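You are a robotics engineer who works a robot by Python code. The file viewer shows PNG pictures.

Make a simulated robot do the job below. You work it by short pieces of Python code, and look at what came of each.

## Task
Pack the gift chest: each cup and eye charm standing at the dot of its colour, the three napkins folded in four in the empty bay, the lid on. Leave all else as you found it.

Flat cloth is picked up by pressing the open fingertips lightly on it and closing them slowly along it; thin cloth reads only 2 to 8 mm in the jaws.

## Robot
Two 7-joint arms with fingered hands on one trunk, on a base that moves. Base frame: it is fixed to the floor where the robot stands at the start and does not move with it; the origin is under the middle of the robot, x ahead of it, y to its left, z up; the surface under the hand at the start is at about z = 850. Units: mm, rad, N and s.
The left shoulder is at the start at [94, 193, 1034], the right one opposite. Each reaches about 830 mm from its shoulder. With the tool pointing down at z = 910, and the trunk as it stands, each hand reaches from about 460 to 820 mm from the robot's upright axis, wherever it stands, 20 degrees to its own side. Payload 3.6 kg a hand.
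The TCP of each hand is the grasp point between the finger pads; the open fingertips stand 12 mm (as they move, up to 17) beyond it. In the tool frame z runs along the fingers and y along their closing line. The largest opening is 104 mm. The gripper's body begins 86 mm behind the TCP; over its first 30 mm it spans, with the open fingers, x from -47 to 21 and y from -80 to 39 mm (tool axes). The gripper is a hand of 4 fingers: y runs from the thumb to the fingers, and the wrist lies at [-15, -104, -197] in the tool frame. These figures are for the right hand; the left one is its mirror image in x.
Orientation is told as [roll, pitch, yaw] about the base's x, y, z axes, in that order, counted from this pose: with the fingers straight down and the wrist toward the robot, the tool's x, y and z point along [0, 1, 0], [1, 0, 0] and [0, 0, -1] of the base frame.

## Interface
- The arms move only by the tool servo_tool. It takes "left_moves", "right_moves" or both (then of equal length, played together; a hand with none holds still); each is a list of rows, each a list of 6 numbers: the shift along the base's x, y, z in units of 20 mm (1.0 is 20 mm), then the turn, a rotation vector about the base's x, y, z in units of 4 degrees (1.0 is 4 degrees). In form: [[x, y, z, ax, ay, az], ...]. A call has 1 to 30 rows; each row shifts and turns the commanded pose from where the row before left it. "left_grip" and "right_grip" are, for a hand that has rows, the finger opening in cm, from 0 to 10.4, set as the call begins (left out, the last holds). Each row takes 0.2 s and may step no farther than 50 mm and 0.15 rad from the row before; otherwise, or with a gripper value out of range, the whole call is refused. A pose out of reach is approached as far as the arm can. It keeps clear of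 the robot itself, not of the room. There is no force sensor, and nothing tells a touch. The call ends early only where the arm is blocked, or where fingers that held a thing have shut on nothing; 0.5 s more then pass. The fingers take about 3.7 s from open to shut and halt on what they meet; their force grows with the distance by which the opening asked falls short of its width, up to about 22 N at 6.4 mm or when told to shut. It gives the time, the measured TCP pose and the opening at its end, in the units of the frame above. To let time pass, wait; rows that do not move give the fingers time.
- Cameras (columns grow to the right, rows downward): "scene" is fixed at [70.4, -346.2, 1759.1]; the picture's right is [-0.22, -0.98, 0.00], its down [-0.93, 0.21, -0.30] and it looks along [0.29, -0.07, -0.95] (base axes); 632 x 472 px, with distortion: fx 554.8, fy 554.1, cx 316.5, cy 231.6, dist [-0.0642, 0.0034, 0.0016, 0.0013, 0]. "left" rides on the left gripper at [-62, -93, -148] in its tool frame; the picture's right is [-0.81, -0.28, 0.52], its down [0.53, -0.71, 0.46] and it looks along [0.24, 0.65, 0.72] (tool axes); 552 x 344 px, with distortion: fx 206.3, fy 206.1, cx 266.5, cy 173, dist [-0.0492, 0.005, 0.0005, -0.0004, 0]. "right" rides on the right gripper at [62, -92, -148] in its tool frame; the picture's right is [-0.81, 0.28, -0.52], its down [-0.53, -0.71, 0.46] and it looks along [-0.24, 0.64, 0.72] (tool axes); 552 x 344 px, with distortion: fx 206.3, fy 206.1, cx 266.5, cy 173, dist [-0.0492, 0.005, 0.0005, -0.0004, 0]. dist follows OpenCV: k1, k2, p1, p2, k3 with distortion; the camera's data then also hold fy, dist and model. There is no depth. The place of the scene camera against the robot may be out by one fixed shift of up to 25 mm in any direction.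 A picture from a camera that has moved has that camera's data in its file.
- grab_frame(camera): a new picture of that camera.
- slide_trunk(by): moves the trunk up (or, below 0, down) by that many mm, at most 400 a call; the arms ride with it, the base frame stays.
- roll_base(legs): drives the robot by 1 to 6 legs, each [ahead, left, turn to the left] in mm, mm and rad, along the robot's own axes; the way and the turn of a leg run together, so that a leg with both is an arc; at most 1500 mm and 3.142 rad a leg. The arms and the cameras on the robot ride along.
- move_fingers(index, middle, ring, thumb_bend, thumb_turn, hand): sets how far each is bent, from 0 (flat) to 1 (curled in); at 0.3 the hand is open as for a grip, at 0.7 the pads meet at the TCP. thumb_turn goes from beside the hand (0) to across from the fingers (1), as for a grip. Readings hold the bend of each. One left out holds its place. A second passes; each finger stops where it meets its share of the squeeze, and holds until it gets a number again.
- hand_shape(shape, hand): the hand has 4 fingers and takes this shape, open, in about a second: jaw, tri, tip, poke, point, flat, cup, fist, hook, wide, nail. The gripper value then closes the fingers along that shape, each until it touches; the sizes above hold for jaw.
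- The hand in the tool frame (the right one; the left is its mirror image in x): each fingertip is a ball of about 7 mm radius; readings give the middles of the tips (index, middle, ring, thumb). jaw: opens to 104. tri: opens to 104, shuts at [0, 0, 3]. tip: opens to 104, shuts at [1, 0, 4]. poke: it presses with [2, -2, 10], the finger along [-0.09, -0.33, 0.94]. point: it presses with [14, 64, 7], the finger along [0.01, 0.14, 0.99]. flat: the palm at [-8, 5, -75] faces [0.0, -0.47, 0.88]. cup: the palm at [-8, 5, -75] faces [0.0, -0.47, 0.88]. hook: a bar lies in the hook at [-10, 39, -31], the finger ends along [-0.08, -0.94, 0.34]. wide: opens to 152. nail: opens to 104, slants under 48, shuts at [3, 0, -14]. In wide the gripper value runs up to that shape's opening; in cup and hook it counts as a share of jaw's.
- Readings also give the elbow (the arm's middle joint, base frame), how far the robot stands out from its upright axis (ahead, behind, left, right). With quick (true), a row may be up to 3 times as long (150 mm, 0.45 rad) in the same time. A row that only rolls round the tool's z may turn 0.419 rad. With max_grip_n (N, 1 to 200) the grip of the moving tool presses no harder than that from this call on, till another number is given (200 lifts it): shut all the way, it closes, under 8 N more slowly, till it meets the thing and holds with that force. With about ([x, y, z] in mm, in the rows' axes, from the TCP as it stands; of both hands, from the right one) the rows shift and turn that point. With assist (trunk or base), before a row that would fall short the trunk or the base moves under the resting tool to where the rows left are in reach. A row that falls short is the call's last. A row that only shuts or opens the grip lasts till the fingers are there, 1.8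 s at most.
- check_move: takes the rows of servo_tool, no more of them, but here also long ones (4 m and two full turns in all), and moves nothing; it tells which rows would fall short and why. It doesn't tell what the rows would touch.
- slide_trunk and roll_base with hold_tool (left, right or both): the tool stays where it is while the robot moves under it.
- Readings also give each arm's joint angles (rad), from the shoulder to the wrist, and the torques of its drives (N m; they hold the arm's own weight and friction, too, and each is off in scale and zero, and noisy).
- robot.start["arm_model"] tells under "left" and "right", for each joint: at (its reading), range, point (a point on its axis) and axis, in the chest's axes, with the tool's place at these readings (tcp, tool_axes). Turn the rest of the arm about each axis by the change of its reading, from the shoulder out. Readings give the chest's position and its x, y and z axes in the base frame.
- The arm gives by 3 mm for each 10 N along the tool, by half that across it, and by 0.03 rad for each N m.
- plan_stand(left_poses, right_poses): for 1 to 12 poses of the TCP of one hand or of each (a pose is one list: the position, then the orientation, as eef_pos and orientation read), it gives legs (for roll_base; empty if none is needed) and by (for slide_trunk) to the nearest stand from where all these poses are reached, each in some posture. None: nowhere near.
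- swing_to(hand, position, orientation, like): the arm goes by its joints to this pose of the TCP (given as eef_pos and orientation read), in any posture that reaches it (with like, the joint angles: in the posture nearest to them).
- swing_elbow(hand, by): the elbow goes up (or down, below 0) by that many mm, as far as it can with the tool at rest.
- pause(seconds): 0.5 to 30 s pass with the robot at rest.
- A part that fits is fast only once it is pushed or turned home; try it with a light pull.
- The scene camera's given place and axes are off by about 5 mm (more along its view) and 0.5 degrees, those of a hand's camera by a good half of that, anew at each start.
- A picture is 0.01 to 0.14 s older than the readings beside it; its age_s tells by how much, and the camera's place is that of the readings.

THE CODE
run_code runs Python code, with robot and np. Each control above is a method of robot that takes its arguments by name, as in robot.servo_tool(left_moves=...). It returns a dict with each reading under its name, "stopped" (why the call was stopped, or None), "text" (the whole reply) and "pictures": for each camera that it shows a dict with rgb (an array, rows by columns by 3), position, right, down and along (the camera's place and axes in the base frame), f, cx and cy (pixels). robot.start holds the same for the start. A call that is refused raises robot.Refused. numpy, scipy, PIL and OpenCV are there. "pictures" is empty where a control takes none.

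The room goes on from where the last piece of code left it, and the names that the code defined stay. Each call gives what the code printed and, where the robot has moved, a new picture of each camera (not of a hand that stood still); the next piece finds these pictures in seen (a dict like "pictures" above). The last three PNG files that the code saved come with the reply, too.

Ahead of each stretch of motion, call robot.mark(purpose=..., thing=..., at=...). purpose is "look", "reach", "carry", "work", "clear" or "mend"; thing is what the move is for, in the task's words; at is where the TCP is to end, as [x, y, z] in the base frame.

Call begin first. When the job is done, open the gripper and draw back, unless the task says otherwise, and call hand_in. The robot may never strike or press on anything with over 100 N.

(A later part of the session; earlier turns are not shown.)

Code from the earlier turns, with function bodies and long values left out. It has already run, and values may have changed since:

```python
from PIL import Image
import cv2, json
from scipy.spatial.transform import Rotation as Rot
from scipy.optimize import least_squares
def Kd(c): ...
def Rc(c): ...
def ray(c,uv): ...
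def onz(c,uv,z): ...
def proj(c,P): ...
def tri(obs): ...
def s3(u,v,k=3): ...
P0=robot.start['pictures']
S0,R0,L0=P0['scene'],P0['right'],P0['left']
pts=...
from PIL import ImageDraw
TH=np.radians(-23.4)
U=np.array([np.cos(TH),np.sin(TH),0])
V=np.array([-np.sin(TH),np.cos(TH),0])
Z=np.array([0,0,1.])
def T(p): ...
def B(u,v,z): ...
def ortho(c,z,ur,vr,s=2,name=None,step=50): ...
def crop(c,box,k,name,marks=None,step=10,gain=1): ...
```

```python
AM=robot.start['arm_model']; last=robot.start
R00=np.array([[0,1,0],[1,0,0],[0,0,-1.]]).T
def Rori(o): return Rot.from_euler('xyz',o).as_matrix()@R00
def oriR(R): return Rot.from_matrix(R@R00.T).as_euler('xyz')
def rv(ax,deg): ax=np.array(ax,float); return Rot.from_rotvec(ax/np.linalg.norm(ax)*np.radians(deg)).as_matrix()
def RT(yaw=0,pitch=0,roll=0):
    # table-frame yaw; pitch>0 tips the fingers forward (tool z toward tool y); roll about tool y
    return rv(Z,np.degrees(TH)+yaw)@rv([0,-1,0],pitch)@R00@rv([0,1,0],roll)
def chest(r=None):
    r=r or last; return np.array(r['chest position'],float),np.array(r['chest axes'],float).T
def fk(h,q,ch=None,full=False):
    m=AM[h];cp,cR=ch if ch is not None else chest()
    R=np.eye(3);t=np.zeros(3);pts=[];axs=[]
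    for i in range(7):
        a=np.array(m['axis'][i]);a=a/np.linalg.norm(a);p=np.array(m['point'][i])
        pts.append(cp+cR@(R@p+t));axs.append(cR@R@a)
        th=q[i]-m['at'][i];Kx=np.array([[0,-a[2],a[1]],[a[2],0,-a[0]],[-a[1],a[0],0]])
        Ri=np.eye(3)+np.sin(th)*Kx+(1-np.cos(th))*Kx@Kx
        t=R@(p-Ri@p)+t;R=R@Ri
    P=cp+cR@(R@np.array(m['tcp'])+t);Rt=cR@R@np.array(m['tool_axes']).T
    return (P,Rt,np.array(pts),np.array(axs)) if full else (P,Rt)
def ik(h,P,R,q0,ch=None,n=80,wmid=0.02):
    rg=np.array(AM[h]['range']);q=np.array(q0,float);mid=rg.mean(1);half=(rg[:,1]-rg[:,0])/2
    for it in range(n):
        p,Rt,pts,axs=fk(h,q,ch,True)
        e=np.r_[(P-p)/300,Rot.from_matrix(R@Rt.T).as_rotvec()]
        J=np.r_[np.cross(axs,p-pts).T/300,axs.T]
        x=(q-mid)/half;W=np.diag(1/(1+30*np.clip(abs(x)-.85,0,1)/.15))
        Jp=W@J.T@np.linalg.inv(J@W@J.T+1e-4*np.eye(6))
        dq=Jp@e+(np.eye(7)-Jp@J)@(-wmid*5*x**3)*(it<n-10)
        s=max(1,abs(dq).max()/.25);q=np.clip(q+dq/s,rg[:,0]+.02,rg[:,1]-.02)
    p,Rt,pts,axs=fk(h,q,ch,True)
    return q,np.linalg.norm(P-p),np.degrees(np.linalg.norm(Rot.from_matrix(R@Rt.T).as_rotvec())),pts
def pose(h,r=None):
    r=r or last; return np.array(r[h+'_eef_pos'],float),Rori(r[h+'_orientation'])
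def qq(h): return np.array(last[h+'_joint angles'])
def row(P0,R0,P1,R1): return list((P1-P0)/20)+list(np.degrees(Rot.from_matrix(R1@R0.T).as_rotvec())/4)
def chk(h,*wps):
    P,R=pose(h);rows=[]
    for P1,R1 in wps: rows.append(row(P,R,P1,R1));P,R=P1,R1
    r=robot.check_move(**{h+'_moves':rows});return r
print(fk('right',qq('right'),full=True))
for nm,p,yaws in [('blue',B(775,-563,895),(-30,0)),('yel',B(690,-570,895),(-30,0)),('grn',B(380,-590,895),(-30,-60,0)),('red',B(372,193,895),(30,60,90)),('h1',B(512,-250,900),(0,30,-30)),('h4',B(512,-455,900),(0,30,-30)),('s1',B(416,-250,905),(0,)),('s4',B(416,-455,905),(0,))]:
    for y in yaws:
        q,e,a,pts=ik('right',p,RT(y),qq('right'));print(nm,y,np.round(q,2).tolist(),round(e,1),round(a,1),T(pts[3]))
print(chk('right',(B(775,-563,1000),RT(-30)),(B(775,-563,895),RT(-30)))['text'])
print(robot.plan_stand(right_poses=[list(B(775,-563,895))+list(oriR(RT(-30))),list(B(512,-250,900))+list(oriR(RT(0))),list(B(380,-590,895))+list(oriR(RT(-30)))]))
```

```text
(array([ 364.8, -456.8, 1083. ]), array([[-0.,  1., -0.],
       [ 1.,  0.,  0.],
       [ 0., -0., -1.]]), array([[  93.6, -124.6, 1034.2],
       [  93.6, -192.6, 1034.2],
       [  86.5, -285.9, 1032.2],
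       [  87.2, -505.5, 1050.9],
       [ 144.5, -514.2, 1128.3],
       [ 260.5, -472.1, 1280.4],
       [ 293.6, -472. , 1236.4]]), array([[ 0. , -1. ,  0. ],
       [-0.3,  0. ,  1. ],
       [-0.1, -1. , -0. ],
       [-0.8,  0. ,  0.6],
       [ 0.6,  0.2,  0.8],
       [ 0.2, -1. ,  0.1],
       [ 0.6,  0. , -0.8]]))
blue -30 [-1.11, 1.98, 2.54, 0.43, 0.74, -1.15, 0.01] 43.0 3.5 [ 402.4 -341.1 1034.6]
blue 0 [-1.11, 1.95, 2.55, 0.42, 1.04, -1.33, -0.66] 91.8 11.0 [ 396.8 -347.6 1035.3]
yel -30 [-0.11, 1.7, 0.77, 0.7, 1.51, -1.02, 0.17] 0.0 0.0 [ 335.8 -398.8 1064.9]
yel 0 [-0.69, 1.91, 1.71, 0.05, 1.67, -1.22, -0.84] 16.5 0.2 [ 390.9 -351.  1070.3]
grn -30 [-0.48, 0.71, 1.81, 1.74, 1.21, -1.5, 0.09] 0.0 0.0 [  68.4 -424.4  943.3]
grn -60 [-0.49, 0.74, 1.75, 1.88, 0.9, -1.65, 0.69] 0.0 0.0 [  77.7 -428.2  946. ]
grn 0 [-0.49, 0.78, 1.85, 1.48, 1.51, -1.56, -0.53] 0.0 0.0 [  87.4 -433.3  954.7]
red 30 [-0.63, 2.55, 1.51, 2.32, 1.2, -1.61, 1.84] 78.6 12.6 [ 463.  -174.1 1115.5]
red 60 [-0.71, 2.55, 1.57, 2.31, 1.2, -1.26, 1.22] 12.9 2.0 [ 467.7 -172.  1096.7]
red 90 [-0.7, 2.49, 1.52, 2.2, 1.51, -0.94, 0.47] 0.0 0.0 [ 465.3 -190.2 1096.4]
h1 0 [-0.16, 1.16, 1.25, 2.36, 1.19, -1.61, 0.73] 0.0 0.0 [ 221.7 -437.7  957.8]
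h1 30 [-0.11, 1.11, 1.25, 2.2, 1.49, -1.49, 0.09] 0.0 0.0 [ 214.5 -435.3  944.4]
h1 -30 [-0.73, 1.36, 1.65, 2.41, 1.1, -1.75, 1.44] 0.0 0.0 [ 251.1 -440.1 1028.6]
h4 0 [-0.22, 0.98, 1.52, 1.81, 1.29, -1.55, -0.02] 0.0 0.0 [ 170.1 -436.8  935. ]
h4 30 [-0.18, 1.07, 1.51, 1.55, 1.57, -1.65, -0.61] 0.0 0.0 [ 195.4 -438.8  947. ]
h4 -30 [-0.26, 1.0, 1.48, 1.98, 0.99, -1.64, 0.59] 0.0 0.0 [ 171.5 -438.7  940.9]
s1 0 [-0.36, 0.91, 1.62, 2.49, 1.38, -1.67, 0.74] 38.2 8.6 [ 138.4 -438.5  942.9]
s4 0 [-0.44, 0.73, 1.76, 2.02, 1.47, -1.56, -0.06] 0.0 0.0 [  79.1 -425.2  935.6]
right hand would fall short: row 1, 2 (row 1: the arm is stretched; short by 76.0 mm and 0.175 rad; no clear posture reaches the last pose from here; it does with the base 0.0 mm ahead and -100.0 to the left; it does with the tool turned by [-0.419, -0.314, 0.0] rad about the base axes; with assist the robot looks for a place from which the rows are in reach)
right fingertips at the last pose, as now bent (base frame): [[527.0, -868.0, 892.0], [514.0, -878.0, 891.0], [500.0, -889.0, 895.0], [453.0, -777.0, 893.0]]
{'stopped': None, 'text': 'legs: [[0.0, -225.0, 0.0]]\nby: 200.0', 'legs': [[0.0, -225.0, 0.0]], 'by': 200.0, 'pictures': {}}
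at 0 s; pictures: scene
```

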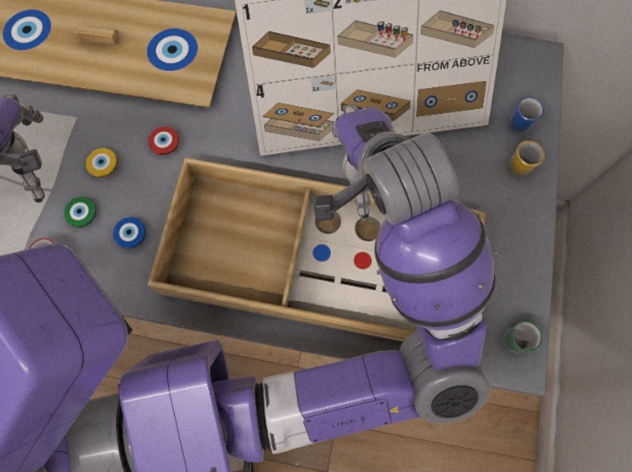

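```python
from scipy.ndimage import map_coordinates, gaussian_filter1d
def samp(c,uv):
    a=c['rgb'].astype(float);sh=uv.shape[:-1];uv=uv.reshape(-1,2)
    return np.stack([map_coordinates(a[...,k],[uv[:,1],uv[:,0]],order=1,mode='nearest') for k in range(3)],-1).reshape(sh+(3,))
def basis(n):
    n=np.array(n,float);n/=np.linalg.norm(n);a=np.cross(n,[0.3,.5,.1]) if abs(n[2])>.9 else np.cross(Z,n);a/=np.linalg.norm(a);return a,np.cross(n,a),n
def circ(c,C,r,w=4,n=Z,it=3,N=48):
    a,b,n=basis(n);C=np.array(C,float)
    for _ in range(it):
        th=np.linspace(0,2*np.pi,N,endpoint=False);rs=np.linspace(r-w,r+w,41)
        d=np.cos(th)[:,None]*a+np.sin(th)[:,None]*b
        uv=proj(c,(C+d[:,None]*rs[None,:,None]).reshape(-1,3)).reshape(N,41,2)
        H,W=c['rgb'].shape[:2];ok=((uv>=1).all(-1)&(uv[...,0]<W-2)&(uv[...,1]<H-2)).all(1)
        g=np.linalg.norm(gaussian_filter1d(samp(c,uv),3,axis=1,order=1,mode='nearest'),axis=-1)
        g2=np.clip(g-.6*g.max(1,keepdims=True),0,None);re=(g2*rs).sum(1)/(g2.sum(1)+1e-9)
        xy=np.c_[np.cos(th)*re,np.sin(th)*re][ok]
        s=least_squares(lambda x:np.hypot(*(xy-x[:2]).T)-x[2],[0,0,r],loss='cauchy',f_scale=.4)
        C=C+s.x[0]*a+s.x[1]*b;r=s.x[2];w=max(2.5,w*.75)
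    return C,r,float(np.median(abs(s.fun)))
FR={'S0':('scene',S0),'R0':('right',R0),'L0':('left',L0)};OBS=[]
def addc(fr,name,uv,z,r,w=4,quiet=False):
    c=FR[fr][1];C,r,e=circ(c,onz(c,uv,z),r,w);OBS.append((fr,name,proj(c,C)))
    if not quiet: print(fr,name,T(C),round(r,2),round(e,2))
for k in ['red','yel','grn','blu']:
    for fr,uv in zip(['S0','R0','L0'],pts0[k] if False else {'red':[(489,418),(404,274),(1114,494)],'yel':[(303,484),(227,184),(968,607)],'grn':[(238,632),(18,190),(962,765)],'blu':[(386,695),(57,326),(1152,803)]}[k]):
        addc(fr,'ch_'+k,s3(*uv),859,16.5)
for fr,uv in zip(['S0','R0','L0'],[(516,148),(590,206),(1025,303)]): addc(fr,'lid1',s3(*uv),862,32,7)
addc('S0','lid2',s3(80,88),862,32,7);OBS.append(('L0','lid2',s3(730,408)))
for k,(a,b) in {'d1':[(965,758),(472,804)],'d2':[(1087,781),(561,916)]}.items():
    addc('S0',k,s3(*a),873,15);addc('R0',k,s3(*b),873,15)
for k,(a,b) in {'h1':[(984,664),(566,729)],'h2':[(1103,686),(646,827)]}.items():
    addc('S0',k,s3(*a),873,22);addc('R0',k,s3(*b),873,22)
crop(S0,(495,85,560,190),10,'a.png');crop(R0,(325,245,385,325),12,'b.png');crop(L0,(275,280,340,344),12,'c.png')
```

```text
S0 ch_red [603.8  69.1 859. ] 16.39 0.16
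R0 ch_red [615.6  70.7 859. ] 16.16 0.17
L0 ch_red [617.9  70.2 859. ] 16.56 0.08
S0 ch_yel [541.5 168.5 859. ] 16.36 0.1
R0 ch_yel [552.8 168.6 859. ] 16.06 0.14
L0 ch_yel [556. 168. 859.] 16.27 0.09
S0 ch_grn [443.5 178.  859. ] 16.4 0.11
R0 ch_grn [455.3 177.2 859. ] 16.29 0.1
L0 ch_grn [459.2 177.2 859. ] 16.49 0.08
S0 ch_blu [422.9  80.3 859. ] 16.44 0.11
R0 ch_blu [435.2  80.4 859. ] 16.3 0.11
L0 ch_blu [438.5  81.  859. ] 16.48 0.07
S0 lid1 [792.7 103.8 862. ] 31.45 0.13
R0 lid1 [803.8 106.7 862. ] 31.4 0.3
L0 lid1 [805.4 104.2 862. ] 31.79 0.15
S0 lid2 [790.9 406.7 862. ] 31.54 0.13
S0 d1 [ 443.5 -252.8  873. ] 14.83 0.13
R0 d1 [ 456.8 -250.4  873. ] 14.98 0.1
S0 d2 [ 443.  -321.5  873. ] 14.71 0.12
R0 d2 [ 456.8 -319.3  873. ] 14.92 0.07
S0 h1 [ 499.7 -252.9  873. ] 22.22 0.2
R0 h1 [ 513.4 -250.2  873. ] 22.14 0.15
S0 h2 [ 499.1 -321.3  873. ] 21.87 0.16
R0 h2 [ 513.4 -319.1  873. ] 22.13 0.12
at 0 s; pictures: a.png, b.png, c.png
```

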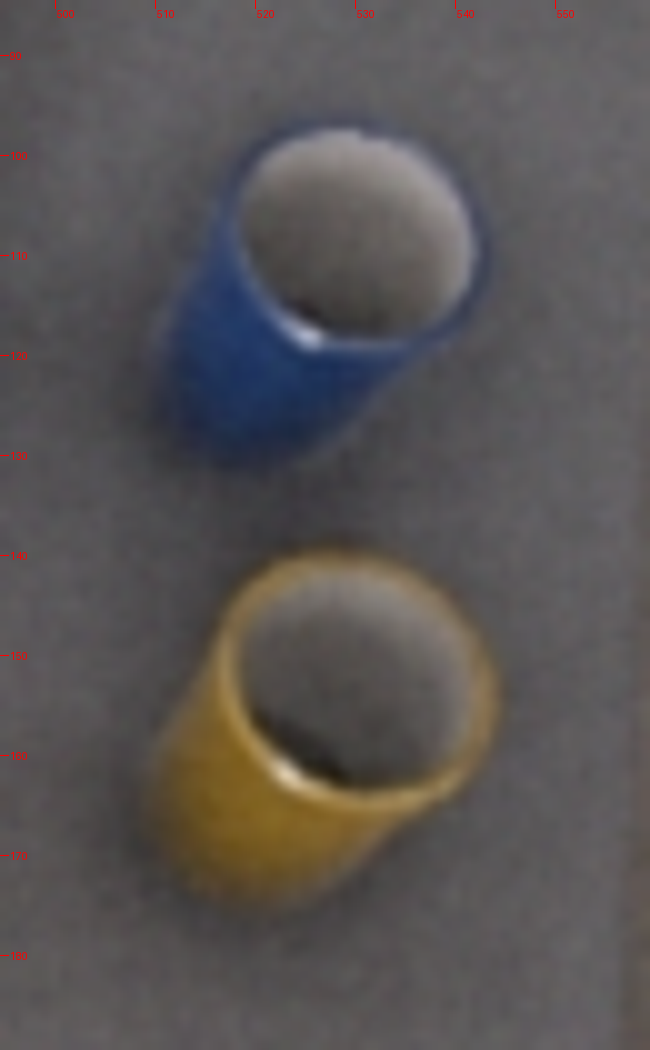

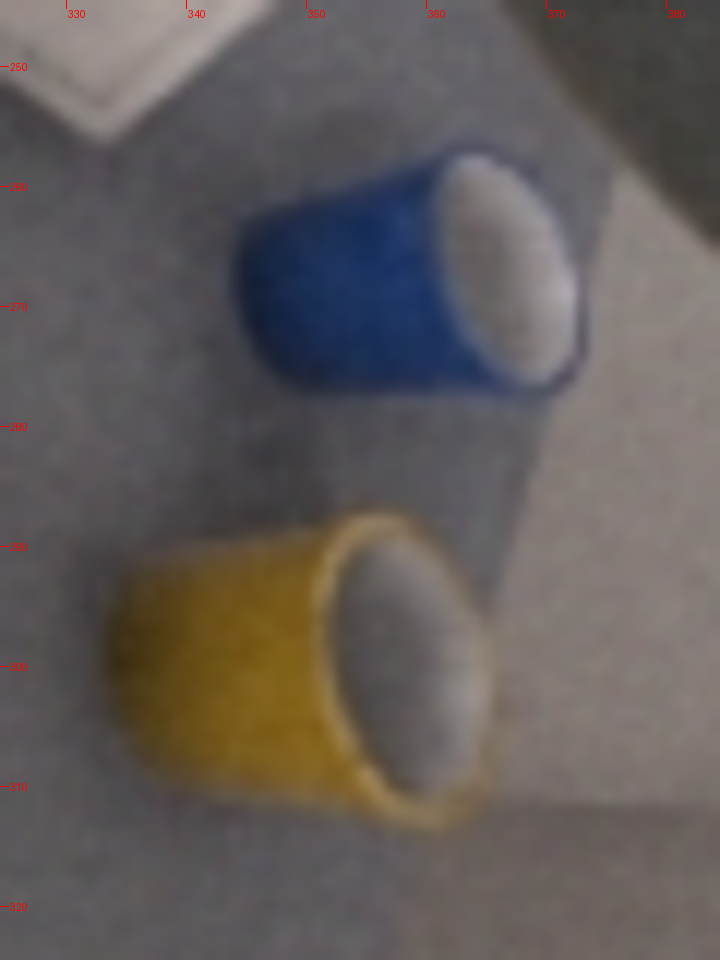

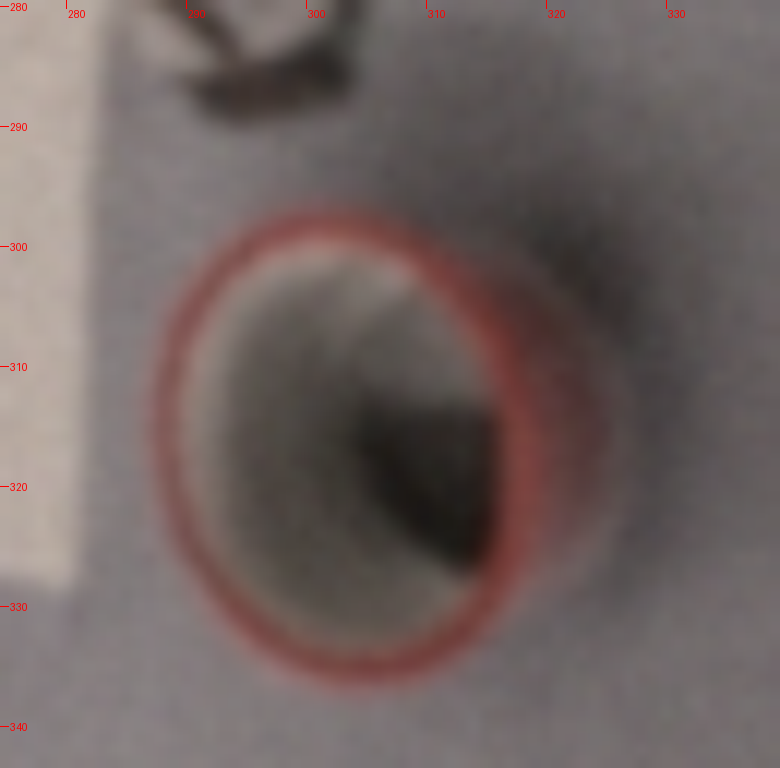

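```python
CAL={k:np.zeros(6) for k in ['scene','left','right']}
def cc(cam,c,x=None):
    x=CAL[cam] if x is None else x
    R=Rc(c);R2=R@Rot.from_rotvec(np.radians(x[3:])).as_matrix();d=dict(c)
    d['position']=np.array(c['position'],float)+R@x[:3];d['right'],d['down'],d['along']=R2.T;return d
def F(fr): return cc(*FR[fr])
PT={}
def grp(n):
    if n.startswith('ch_'): return 'ch'
    if n[0] in 'dh' and n[1].isdigit(): return 'ins'
    if n in('lid1','lid2'): return 'lid'
    if n.startswith('cup_'): return 'cup'
    if n.startswith('rim'): return 'rim'
def ba(show=True):
    names=sorted({n for f,n,uv in OBS});gs=sorted({grp(n) for n in names if grp(n)})
    z0={'ch':859,'ins':873,'lid':862,'cup':905,'rim':920}
    for n in names:
        if n not in PT:
            ob=[(F(f),uv) for f,m,uv in OBS if m==n]
            PT[n]=onz(*ob[0],z0[grp(n)]) if grp(n) else tri(ob)[0]
    cams=['scene','left','right']
    x0=np.r_[np.concatenate([CAL[k] for k in cams]),np.concatenate([PT[n] for n in names]),[z0[g] for g in gs],np.zeros(6*len(FR))]
    frs=list(FR);byf={f:[(names.index(n),uv) for g,n,uv in OBS if g==f] for f in frs}
    def res(x):
        P=x[18:18+3*len(names)].reshape(-1,3);zg=x[18+3*len(names):18+3*len(names)+len(gs)];pf=x[len(x)-6*len(frs):].reshape(-1,6);r=[]
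        for j,f in enumerate(frs):
            if not byf[f]: continue
            cam,c=FR[f];i=cams.index(cam);c2=cc(cam,c,x[6*i:6*i+6]+(pf[j] if cam!='scene' else 0))
            r.append(((proj(c2,P[[a for a,_ in byf[f]]])-np.array([b for _,b in byf[f]]))/.25).ravel())
        r.append(x[:18]/np.r_[[15]*3,[.5]*3,[2.5]*3,[.3]*3,[2.5]*3,[.3]*3])
        r.append((pf/np.r_[[.5]*3,[.08]*3]).ravel())
        r.append([(P[i,2]-zg[gs.index(grp(n))])/.2 for i,n in enumerate(names) if grp(n)])
        return np.concatenate(r)
    s=least_squares(res,x0,loss='soft_l1',f_scale=2)
    for i,k in enumerate(cams): CAL[k]=s.x[6*i:6*i+6]
    for i,n in enumerate(names): PT[n]=s.x[18+3*i:21+3*i]
    if show:
        for k in cams: print(k,np.round(CAL[k],2).tolist())
        for n in names: print(n,T(PT[n]),[(f,round(float(np.linalg.norm(proj(F(f),PT[n])-uv)),1)) for f,m,uv in OBS if m==n])
OBS+= [('S0','cup_b',np.array([530.1,108.3])),('R0','cup_b',np.array([366.5,266.8])),('S0','cup_y',np.array([530.3,152.6])),('R0','cup_y',np.array([358.1,300.4])),('L0','cup_r',np.array([303.2,316.7])),('S0','cup_g',s3(1578,1008)),
 ('S0','rimFL',s3(554,476)),('R0','rimFL',s3(389,301)),('L0','rimFL',s3(1275,496)),('S0','rimNL',s3(444,853)),('S0','rimFR',s3(1457,635)),('R0','rimFR',s3(950,1000)),
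 ('S0','card',s3(782,466)),('R0','card',s3(562,468)),('L0','card',s3(1480,417)),('S0','cardR',s3(1466,375)),('R0','cardR',np.array([333.2,256.6]))]
ba()
def ring(C,r,n=Z,N=36):
    a,b,n=basis(n);t=np.linspace(0,2*np.pi,N,endpoint=False);return C+r*(np.cos(t)[:,None]*a+np.sin(t)[:,None]*b)
def cupm(p): return np.r_[ring(p,22.5),ring(np.r_[p[:2],850],17)]
crop(S0,(495,85,560,190),10,'a.png',proj(F('S0'),np.r_[cupm(PT['cup_b']),cupm(PT['cup_y'])]));crop(R0,(325,245,385,325),12,'b.png',proj(F('R0'),np.r_[cupm(PT['cup_b']),cupm(PT['cup_y'])]))
crop(R0,(0,40,160,130),10,'c.png',proj(F('R0'),np.concatenate([np.r_[ring(PT['ch_'+k]-Z*1,27),ring(np.r_[PT['ch_'+k][:2],850],27)] for k in ['red','yel','blu']])))
```

```text
scene [-5.71, -8.56, 3.85, 0.34, 0.5, -0.11]
left [-0.45, 0.12, -0.44, -0.16, -0.12, -0.2]
right [0.09, 0.46, 0.42, -0.23, 0.36, 0.03]
card [ 624.5 -110.1  849.7] [('S0', 0.4), ('R0', 0.4), ('L0', 0.0)]
cardR [ 763.3 -511.2  852.6] [('S0', 0.1), ('R0', 0.2)]
ch_blu [438.7  82.1 852.2] [('S0', 0.3), ('R0', 0.4), ('L0', 0.1)]
ch_grn [459.5 180.  852.1] [('S0', 0.2), ('R0', 0.2), ('L0', 0.1)]
ch_red [621.6  71.7 852.1] [('S0', 0.1), ('R0', 0.2), ('L0', 0.0)]
ch_yel [558.3 171.  852.1] [('S0', 0.2), ('R0', 0.2), ('L0', 0.1)]
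cup_b [ 779.7 -569.6  903.7] [('S0', 0.0), ('R0', 0.2)]
cup_g [ 376.6 -587.9  903.7] [('S0', 0.0)]
cup_r [367.2 191.7 903.7] [('L0', 0.1)]
cup_y [ 691.5 -575.1  903.7] [('S0', 0.3), ('R0', 0.3)]
d1 [ 457.1 -252.8  877.7] [('S0', 0.1), ('R0', 0.0)]
d2 [ 456.7 -321.   877.7] [('S0', 0.1), ('R0', 0.1)]
h1 [ 513.  -253.   877.7] [('S0', 0.1), ('R0', 0.1)]
h2 [ 512.7 -321.   877.7] [('S0', 0.0), ('R0', 0.1)]
lid1 [812.3 107.  855.6] [('S0', 0.2), ('R0', 0.2), ('L0', 0.1)]
lid2 [809.7 409.5 855.6] [('S0', 0.4), ('L0', 0.9)]
rimFL [566.3   1.3 914.8] [('S0', 0.7), ('R0', 0.4), ('L0', 0.1)]
rimFR [ 564.8 -503.9  914.8] [('S0', 0.2), ('R0', 0.2)]
rimNL [346.2   2.5 914.8] [('S0', 0.0)]
at 0 s; pictures: a.png, b.png, c.png
```

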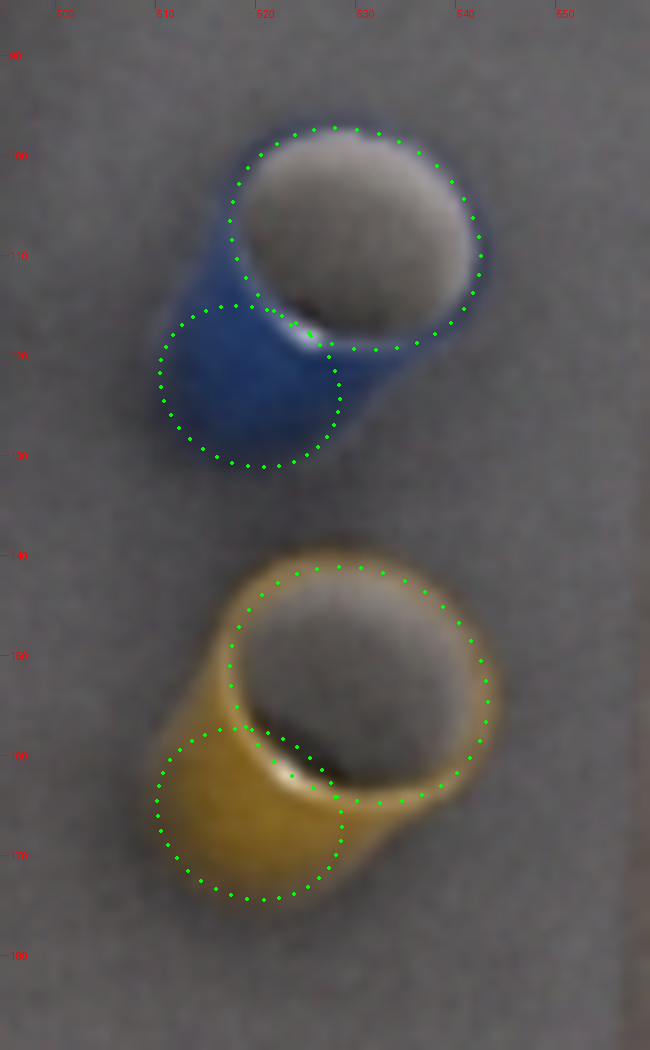

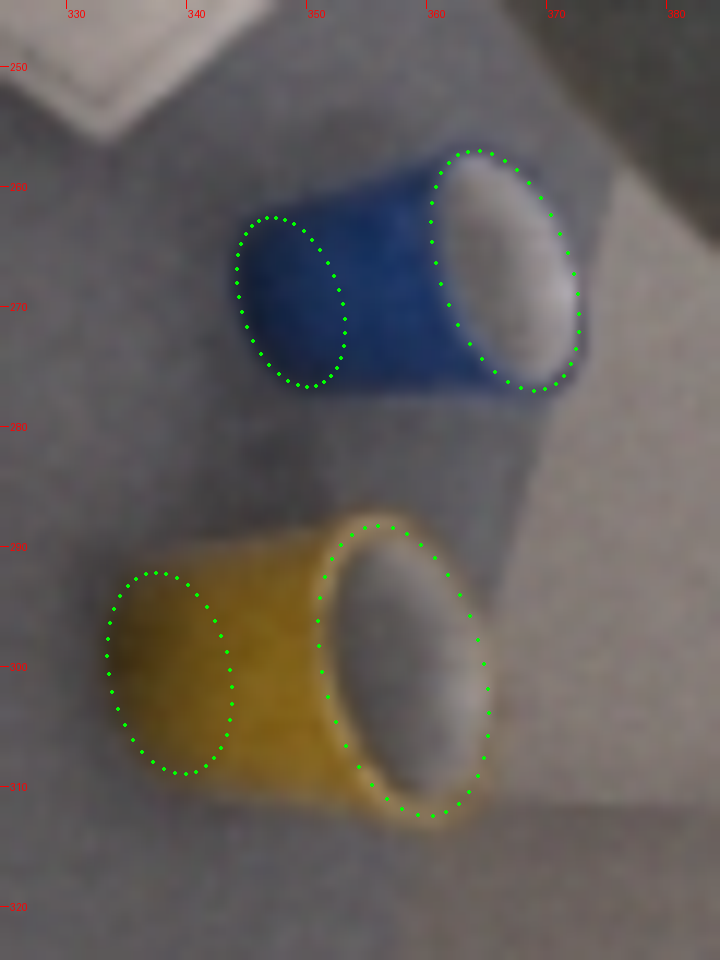

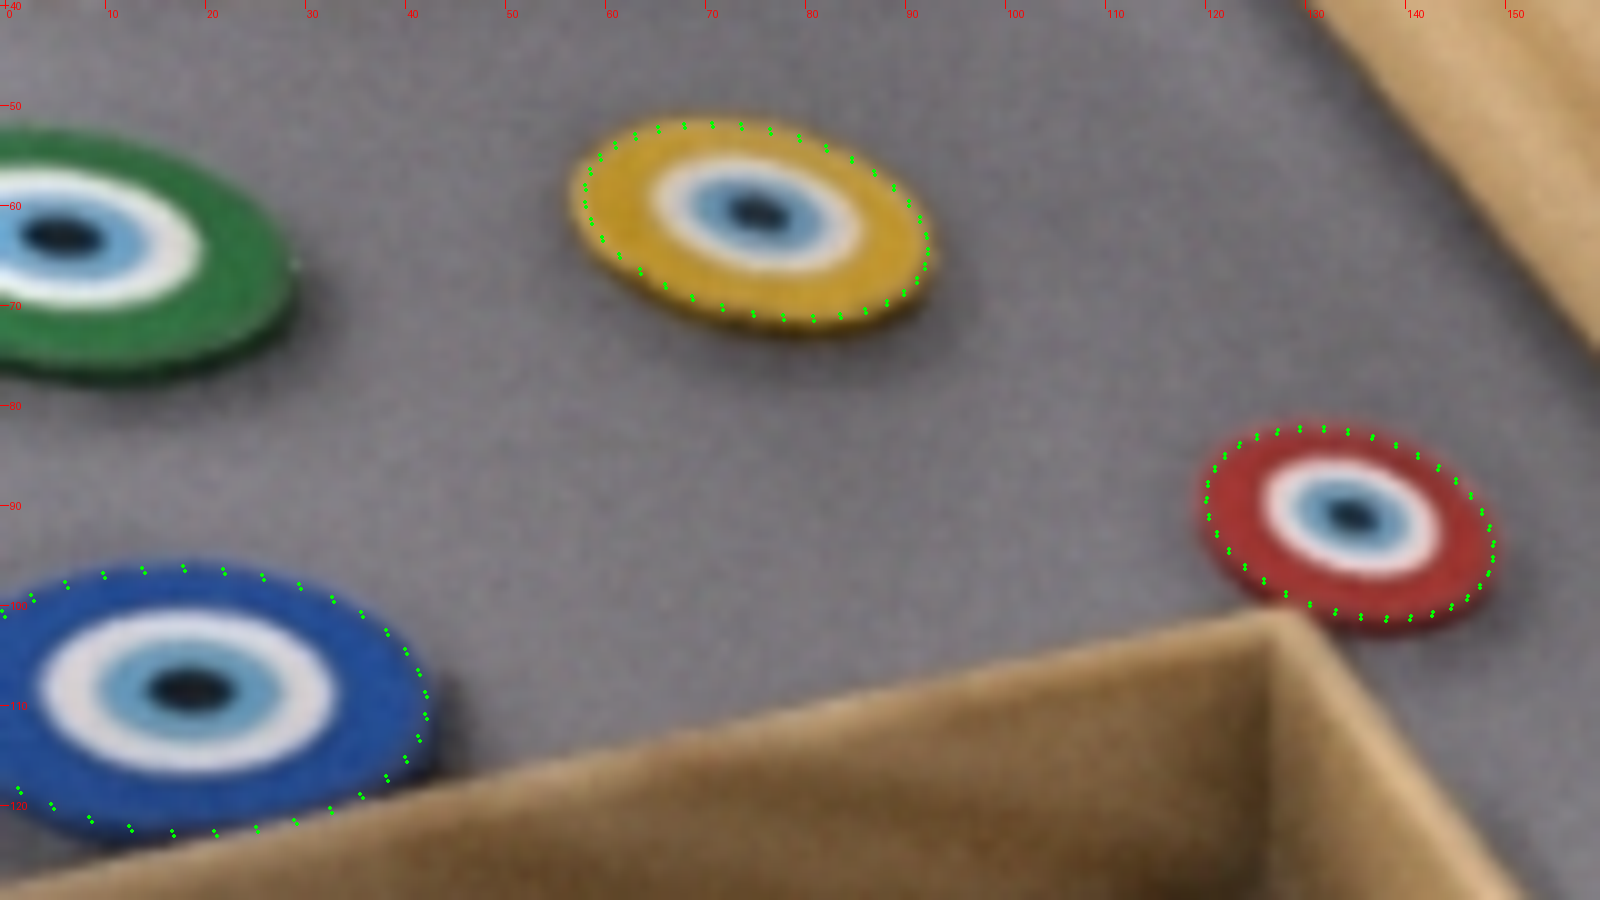

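```python
def stand(u0,v0,hd,dz=0,dx=0,tilt=None):
    Rz=rv(Z,np.degrees(TH)+hd);cp,cR=chest(robot.start)
    if tilt is not None: cR=rv([0,1,0],tilt)
    return B(u0,v0,0)+Rz@(cp+[dx,0,dz]),Rz@cR
def marg(h,q):
    rg=np.array(AM[h]['range']);m=np.minimum(q-rg[:,0],rg[:,1]-q);return m.min(),int(m.argmin())
QN={'right':np.array([-0.2,1.1,1.4,1.8,1.3,-1.5,0.2]),'left':np.array(robot.start['left_joint angles'])}
def tst(h,p,R,ch,q0=None):
    q,e,a,pts=ik(h,p,R,QN[h] if q0 is None else q0,ch,n=50);m,j=marg(h,q)
    return ('ok %.2f/j%d q4=%.2f ez%d'%(m,j+1,q[3],pts[3][2])) if e<1 and a<.5 else 'X %d'%e
for st in [(0,-130,23.4),(0,-220,15),(0,-300,0),(-30,-300,10),(20,-150,0)]:
    ch=stand(*st);print(st)
    for nm,h,p,R in [('blue','right',B(780,-570,895),RT(-10,12)),('yel','right',B(691,-575,895),RT(-10,12)),('grn','right',B(377,-588,895),RT(0,12)),('h1','right',B(513,-253,903),RT(20,12)),('h4','right',B(513,-457,903),RT(20,12)),('s1','right',B(417,-253,905),RT(0,0)),('s4','right',B(417,-457,905),RT(0,0)),
        ('redcup','left',B(367,192,895),RT(0,12)),('h2L','left',B(513,-321,903),RT(-40,12)),('chR','left',B(622,72,860),RT(-10,0)),('chB','left',B(439,82,860),RT(-10,0))]:
        print('   ',nm,tst(h,p,R,ch))
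```

```text
(0, -130, 23.4)
    blue ok 0.80/j2 q4=0.98 ez1072
    yel ok 0.93/j6 q4=1.46 ez977
    grn ok 0.38/j4 q4=2.13 ez898
    h1 X 22
    h4 ok 0.36/j4 q4=2.15 ez901
    s1 X 82
    s4 ok 0.07/j4 q4=2.44 ez930
    redcup ok 0.03/j4 q4=2.49 ez1003
    h2L X 11
    chR ok 0.62/j2 q4=1.30 ez992
    chB ok 0.34/j4 q4=2.17 ez992
(0, -220, 15)
    blue ok 0.51/j2 q4=1.20 ez1106
    yel ok 0.84/j2 q4=1.66 ez1071
    grn X 5
    h1 ok 0.05/j4 q4=2.46 ez1151
    h4 ok 0.15/j4 q4=2.36 ez949
    s1 X 39
    s4 X 40
    redcup ok 0.16/j4 q4=2.35 ez1057
    h2L ok 0.43/j2 q4=1.76 ez998
    chR ok 0.79/j6 q4=1.41 ez987
    chB ok 0.31/j4 q4=2.20 ez997
(0, -300, 0)
    blue ok 0.05/j2 q4=1.06 ez1057
    yel ok 0.24/j2 q4=1.60 ez1133
    grn X 84
    h1 X 58
    h4 ok 0.19/j4 q4=2.32 ez1142
    s1 X 108
    s4 X 24
    redcup ok 0.37/j2 q4=2.13 ez1073
    h2L ok 0.37/j4 q4=2.14 ez987
    chR ok 0.86/j6 q4=1.50 ez999
    chB ok 0.34/j4 q4=2.17 ez1064
(-30, -300, 10)
    blue ok 0.21/j2 q4=1.05 ez1093
    yel ok 0.44/j2 q4=1.59 ez1126
    grn X 66
    h1 ok 0.12/j2 q4=2.18 ez1086
    h4 ok 0.20/j4 q4=2.32 ez1095
    s1 X 33
    s4 X 25
    redcup ok 0.46/j4 q4=2.06 ez1066
    h2L ok 0.65/j4 q4=1.86 ez984
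    chR ok 0.82/j6 q4=1.17 ez992
    chB ok 0.52/j4 q4=2.00 ez1010
(20, -150, 0)
    blue ok 0.21/j2 q4=0.89 ez1081
    yel ok 0.48/j2 q4=1.45 ez1117
    grn ok 0.17/j4 q4=2.34 ez900
    h1 ok 0.12/j4 q4=2.39 ez1158
    h4 ok 0.32/j4 q4=2.20 ez1022
    s1 X 33
    s4 ok 0.02/j4 q4=2.49 ez1002
    redcup X 78
    h2L ok 0.56/j2 q4=1.89 ez1003
    chR ok 0.69/j4 q4=1.83 ez993
    chB X 12
at 0 s; pictures: none, as the robot has not moved
```

```python
def show(r=None,hands=('left','right')):
    r=r or last
    print('t',r['time_s'],'stopped',r['stopped'])
    for h in hands:
        P,R=pose(h,r);e=Rot.from_matrix(rv(Z,-np.degrees(TH))@R@R00.T).as_euler('xyz',degrees=True)
        print(h,'T',T(P),'rpyT',e,'w',r[h+'_gripper_width'],r[h+'_shape'],'q',r[h+'_joint angles'],'elbT',T(r[h+'_elbow']))
        print('   bend',r[h+'_bend'],'tips',r[h+'_fingertips'])
def upd(r):
    global last
    if 'left_eef_pos' in r or 'right_eef_pos' in r:
        d=dict(last);d.update(r);last=d
    return r
def snap(tag,cams=('scene','left','right')):
    out={}
    for k in cams:
        r=robot.grab_frame(camera=k);c=r['pictures'][k];FR[k[0].upper()+tag]=(k,c);out[k]=c
    return out
robot.mark(purpose='reach',thing='blue cup',at=list(B(780,-570,895)))
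r=upd(robot.slide_trunk(by=180,hold_tool='right'));print(r['text'])
snap('1');
```

```text
time_s: 3.3
left_eef_pos: [483.0, -44.3, 1260.6]
left_orientation: [0.002, 0.005, 0.0]
left_gripper_width: 103.7
left_shape: jaw
left_bend: [0.3, 0.3, 0.3, 0.3, 0.97]
left_fingertips: [[-5.5, 58.4, 3.4], [11.1, 59.4, 4.0], [28.0, 59.9, 0.1], [0.2, -59.4, 2.0]]
left_joint angles: [2.248, 0.152, -1.049, 1.597, 1.159, -2.007, 1.25]
left_joint torques: [15.46, 1.31, 5.61, -1.02, -0.42, 0.13, 0.0]
left_elbow: [359.0, 215.0, 1303.9]
right_eef_pos: [365.2, -457.1, 1082.2]
right_orientation: [0.0, 0.002, 0.0]
right_gripper_width: 103.7
right_shape: jaw
right_bend: [0.3, 0.3, 0.3, 0.3, 0.97]
right_fingertips: [[6.8, 58.2, 2.6], [-10.7, 58.5, 3.4], [-27.9, 59.7, 0.3], [0.0, -59.1, 1.8]]
right_joint angles: [-0.934, 1.23, 1.653, 2.096, 1.531, -1.218, 0.197]
right_joint torques: [3.86, 2.4, 6.5, -0.95, 0.02, 0.57, 0.05]
right_elbow: [-16.0, -496.0, 1197.0]
trunk travel left (down, up): [-442.0, 94.0]
robot x, y, heading: [-1.8, -2.7, 0.001]
stands out: [560.0, 260.0, 280.0, 570.0]
chest position: [41.9, -0.1, 1219.6]
chest axes: [[0.9121, 0.0001, -0.41], [0.0, 1.0, 0.0001], [0.41, -0.0001, 0.9121]]
at 3 s; pictures: scene, left
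```

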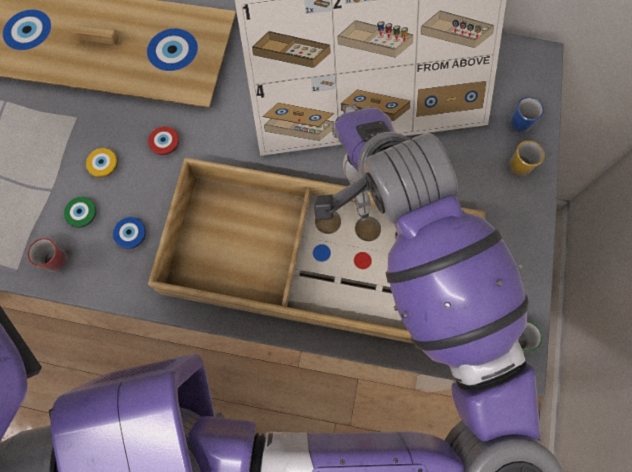

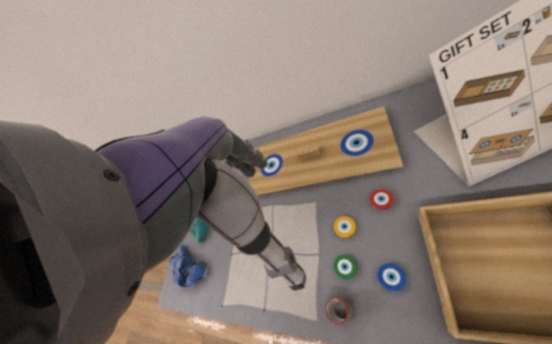

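```python
crop(FR['L1'][1],(140,180,360,344),7,'a.png',gain=1.2);ortho(F('L1'),852,(250,750),(150,900),2,'b.png');crop(FR['S1'][1],(0,80,200,320),6,'c.png',gain=1.2)
for k in ['red','yel','grn','blu']:
    p=PT['ch_'+k];addc('L1','ch_'+k,proj(F('L1'),p),p[2],16.5)
addc('L1','lid1',proj(F('L1'),PT['lid1']),858,32,7);addc('L1','lid2',proj(F('L1'),PT['lid2']),858,32,7)
```

```text
L1 ch_red [621.   70.  852.1] 17.08 0.1
L1 ch_yel [558.3 169.4 852.1] 16.67 0.06
L1 ch_grn [460.  178.7 852.1] 16.92 0.06
L1 ch_blu [438.9  81.1 852.2] 16.94 0.08
L1 lid1 [809.5 104.1 858. ] 32.3 0.15
L1 lid2 [807.1 404.7 858. ] 32.26 0.19
at 3 s; pictures: a.png, b.png, c.png
```

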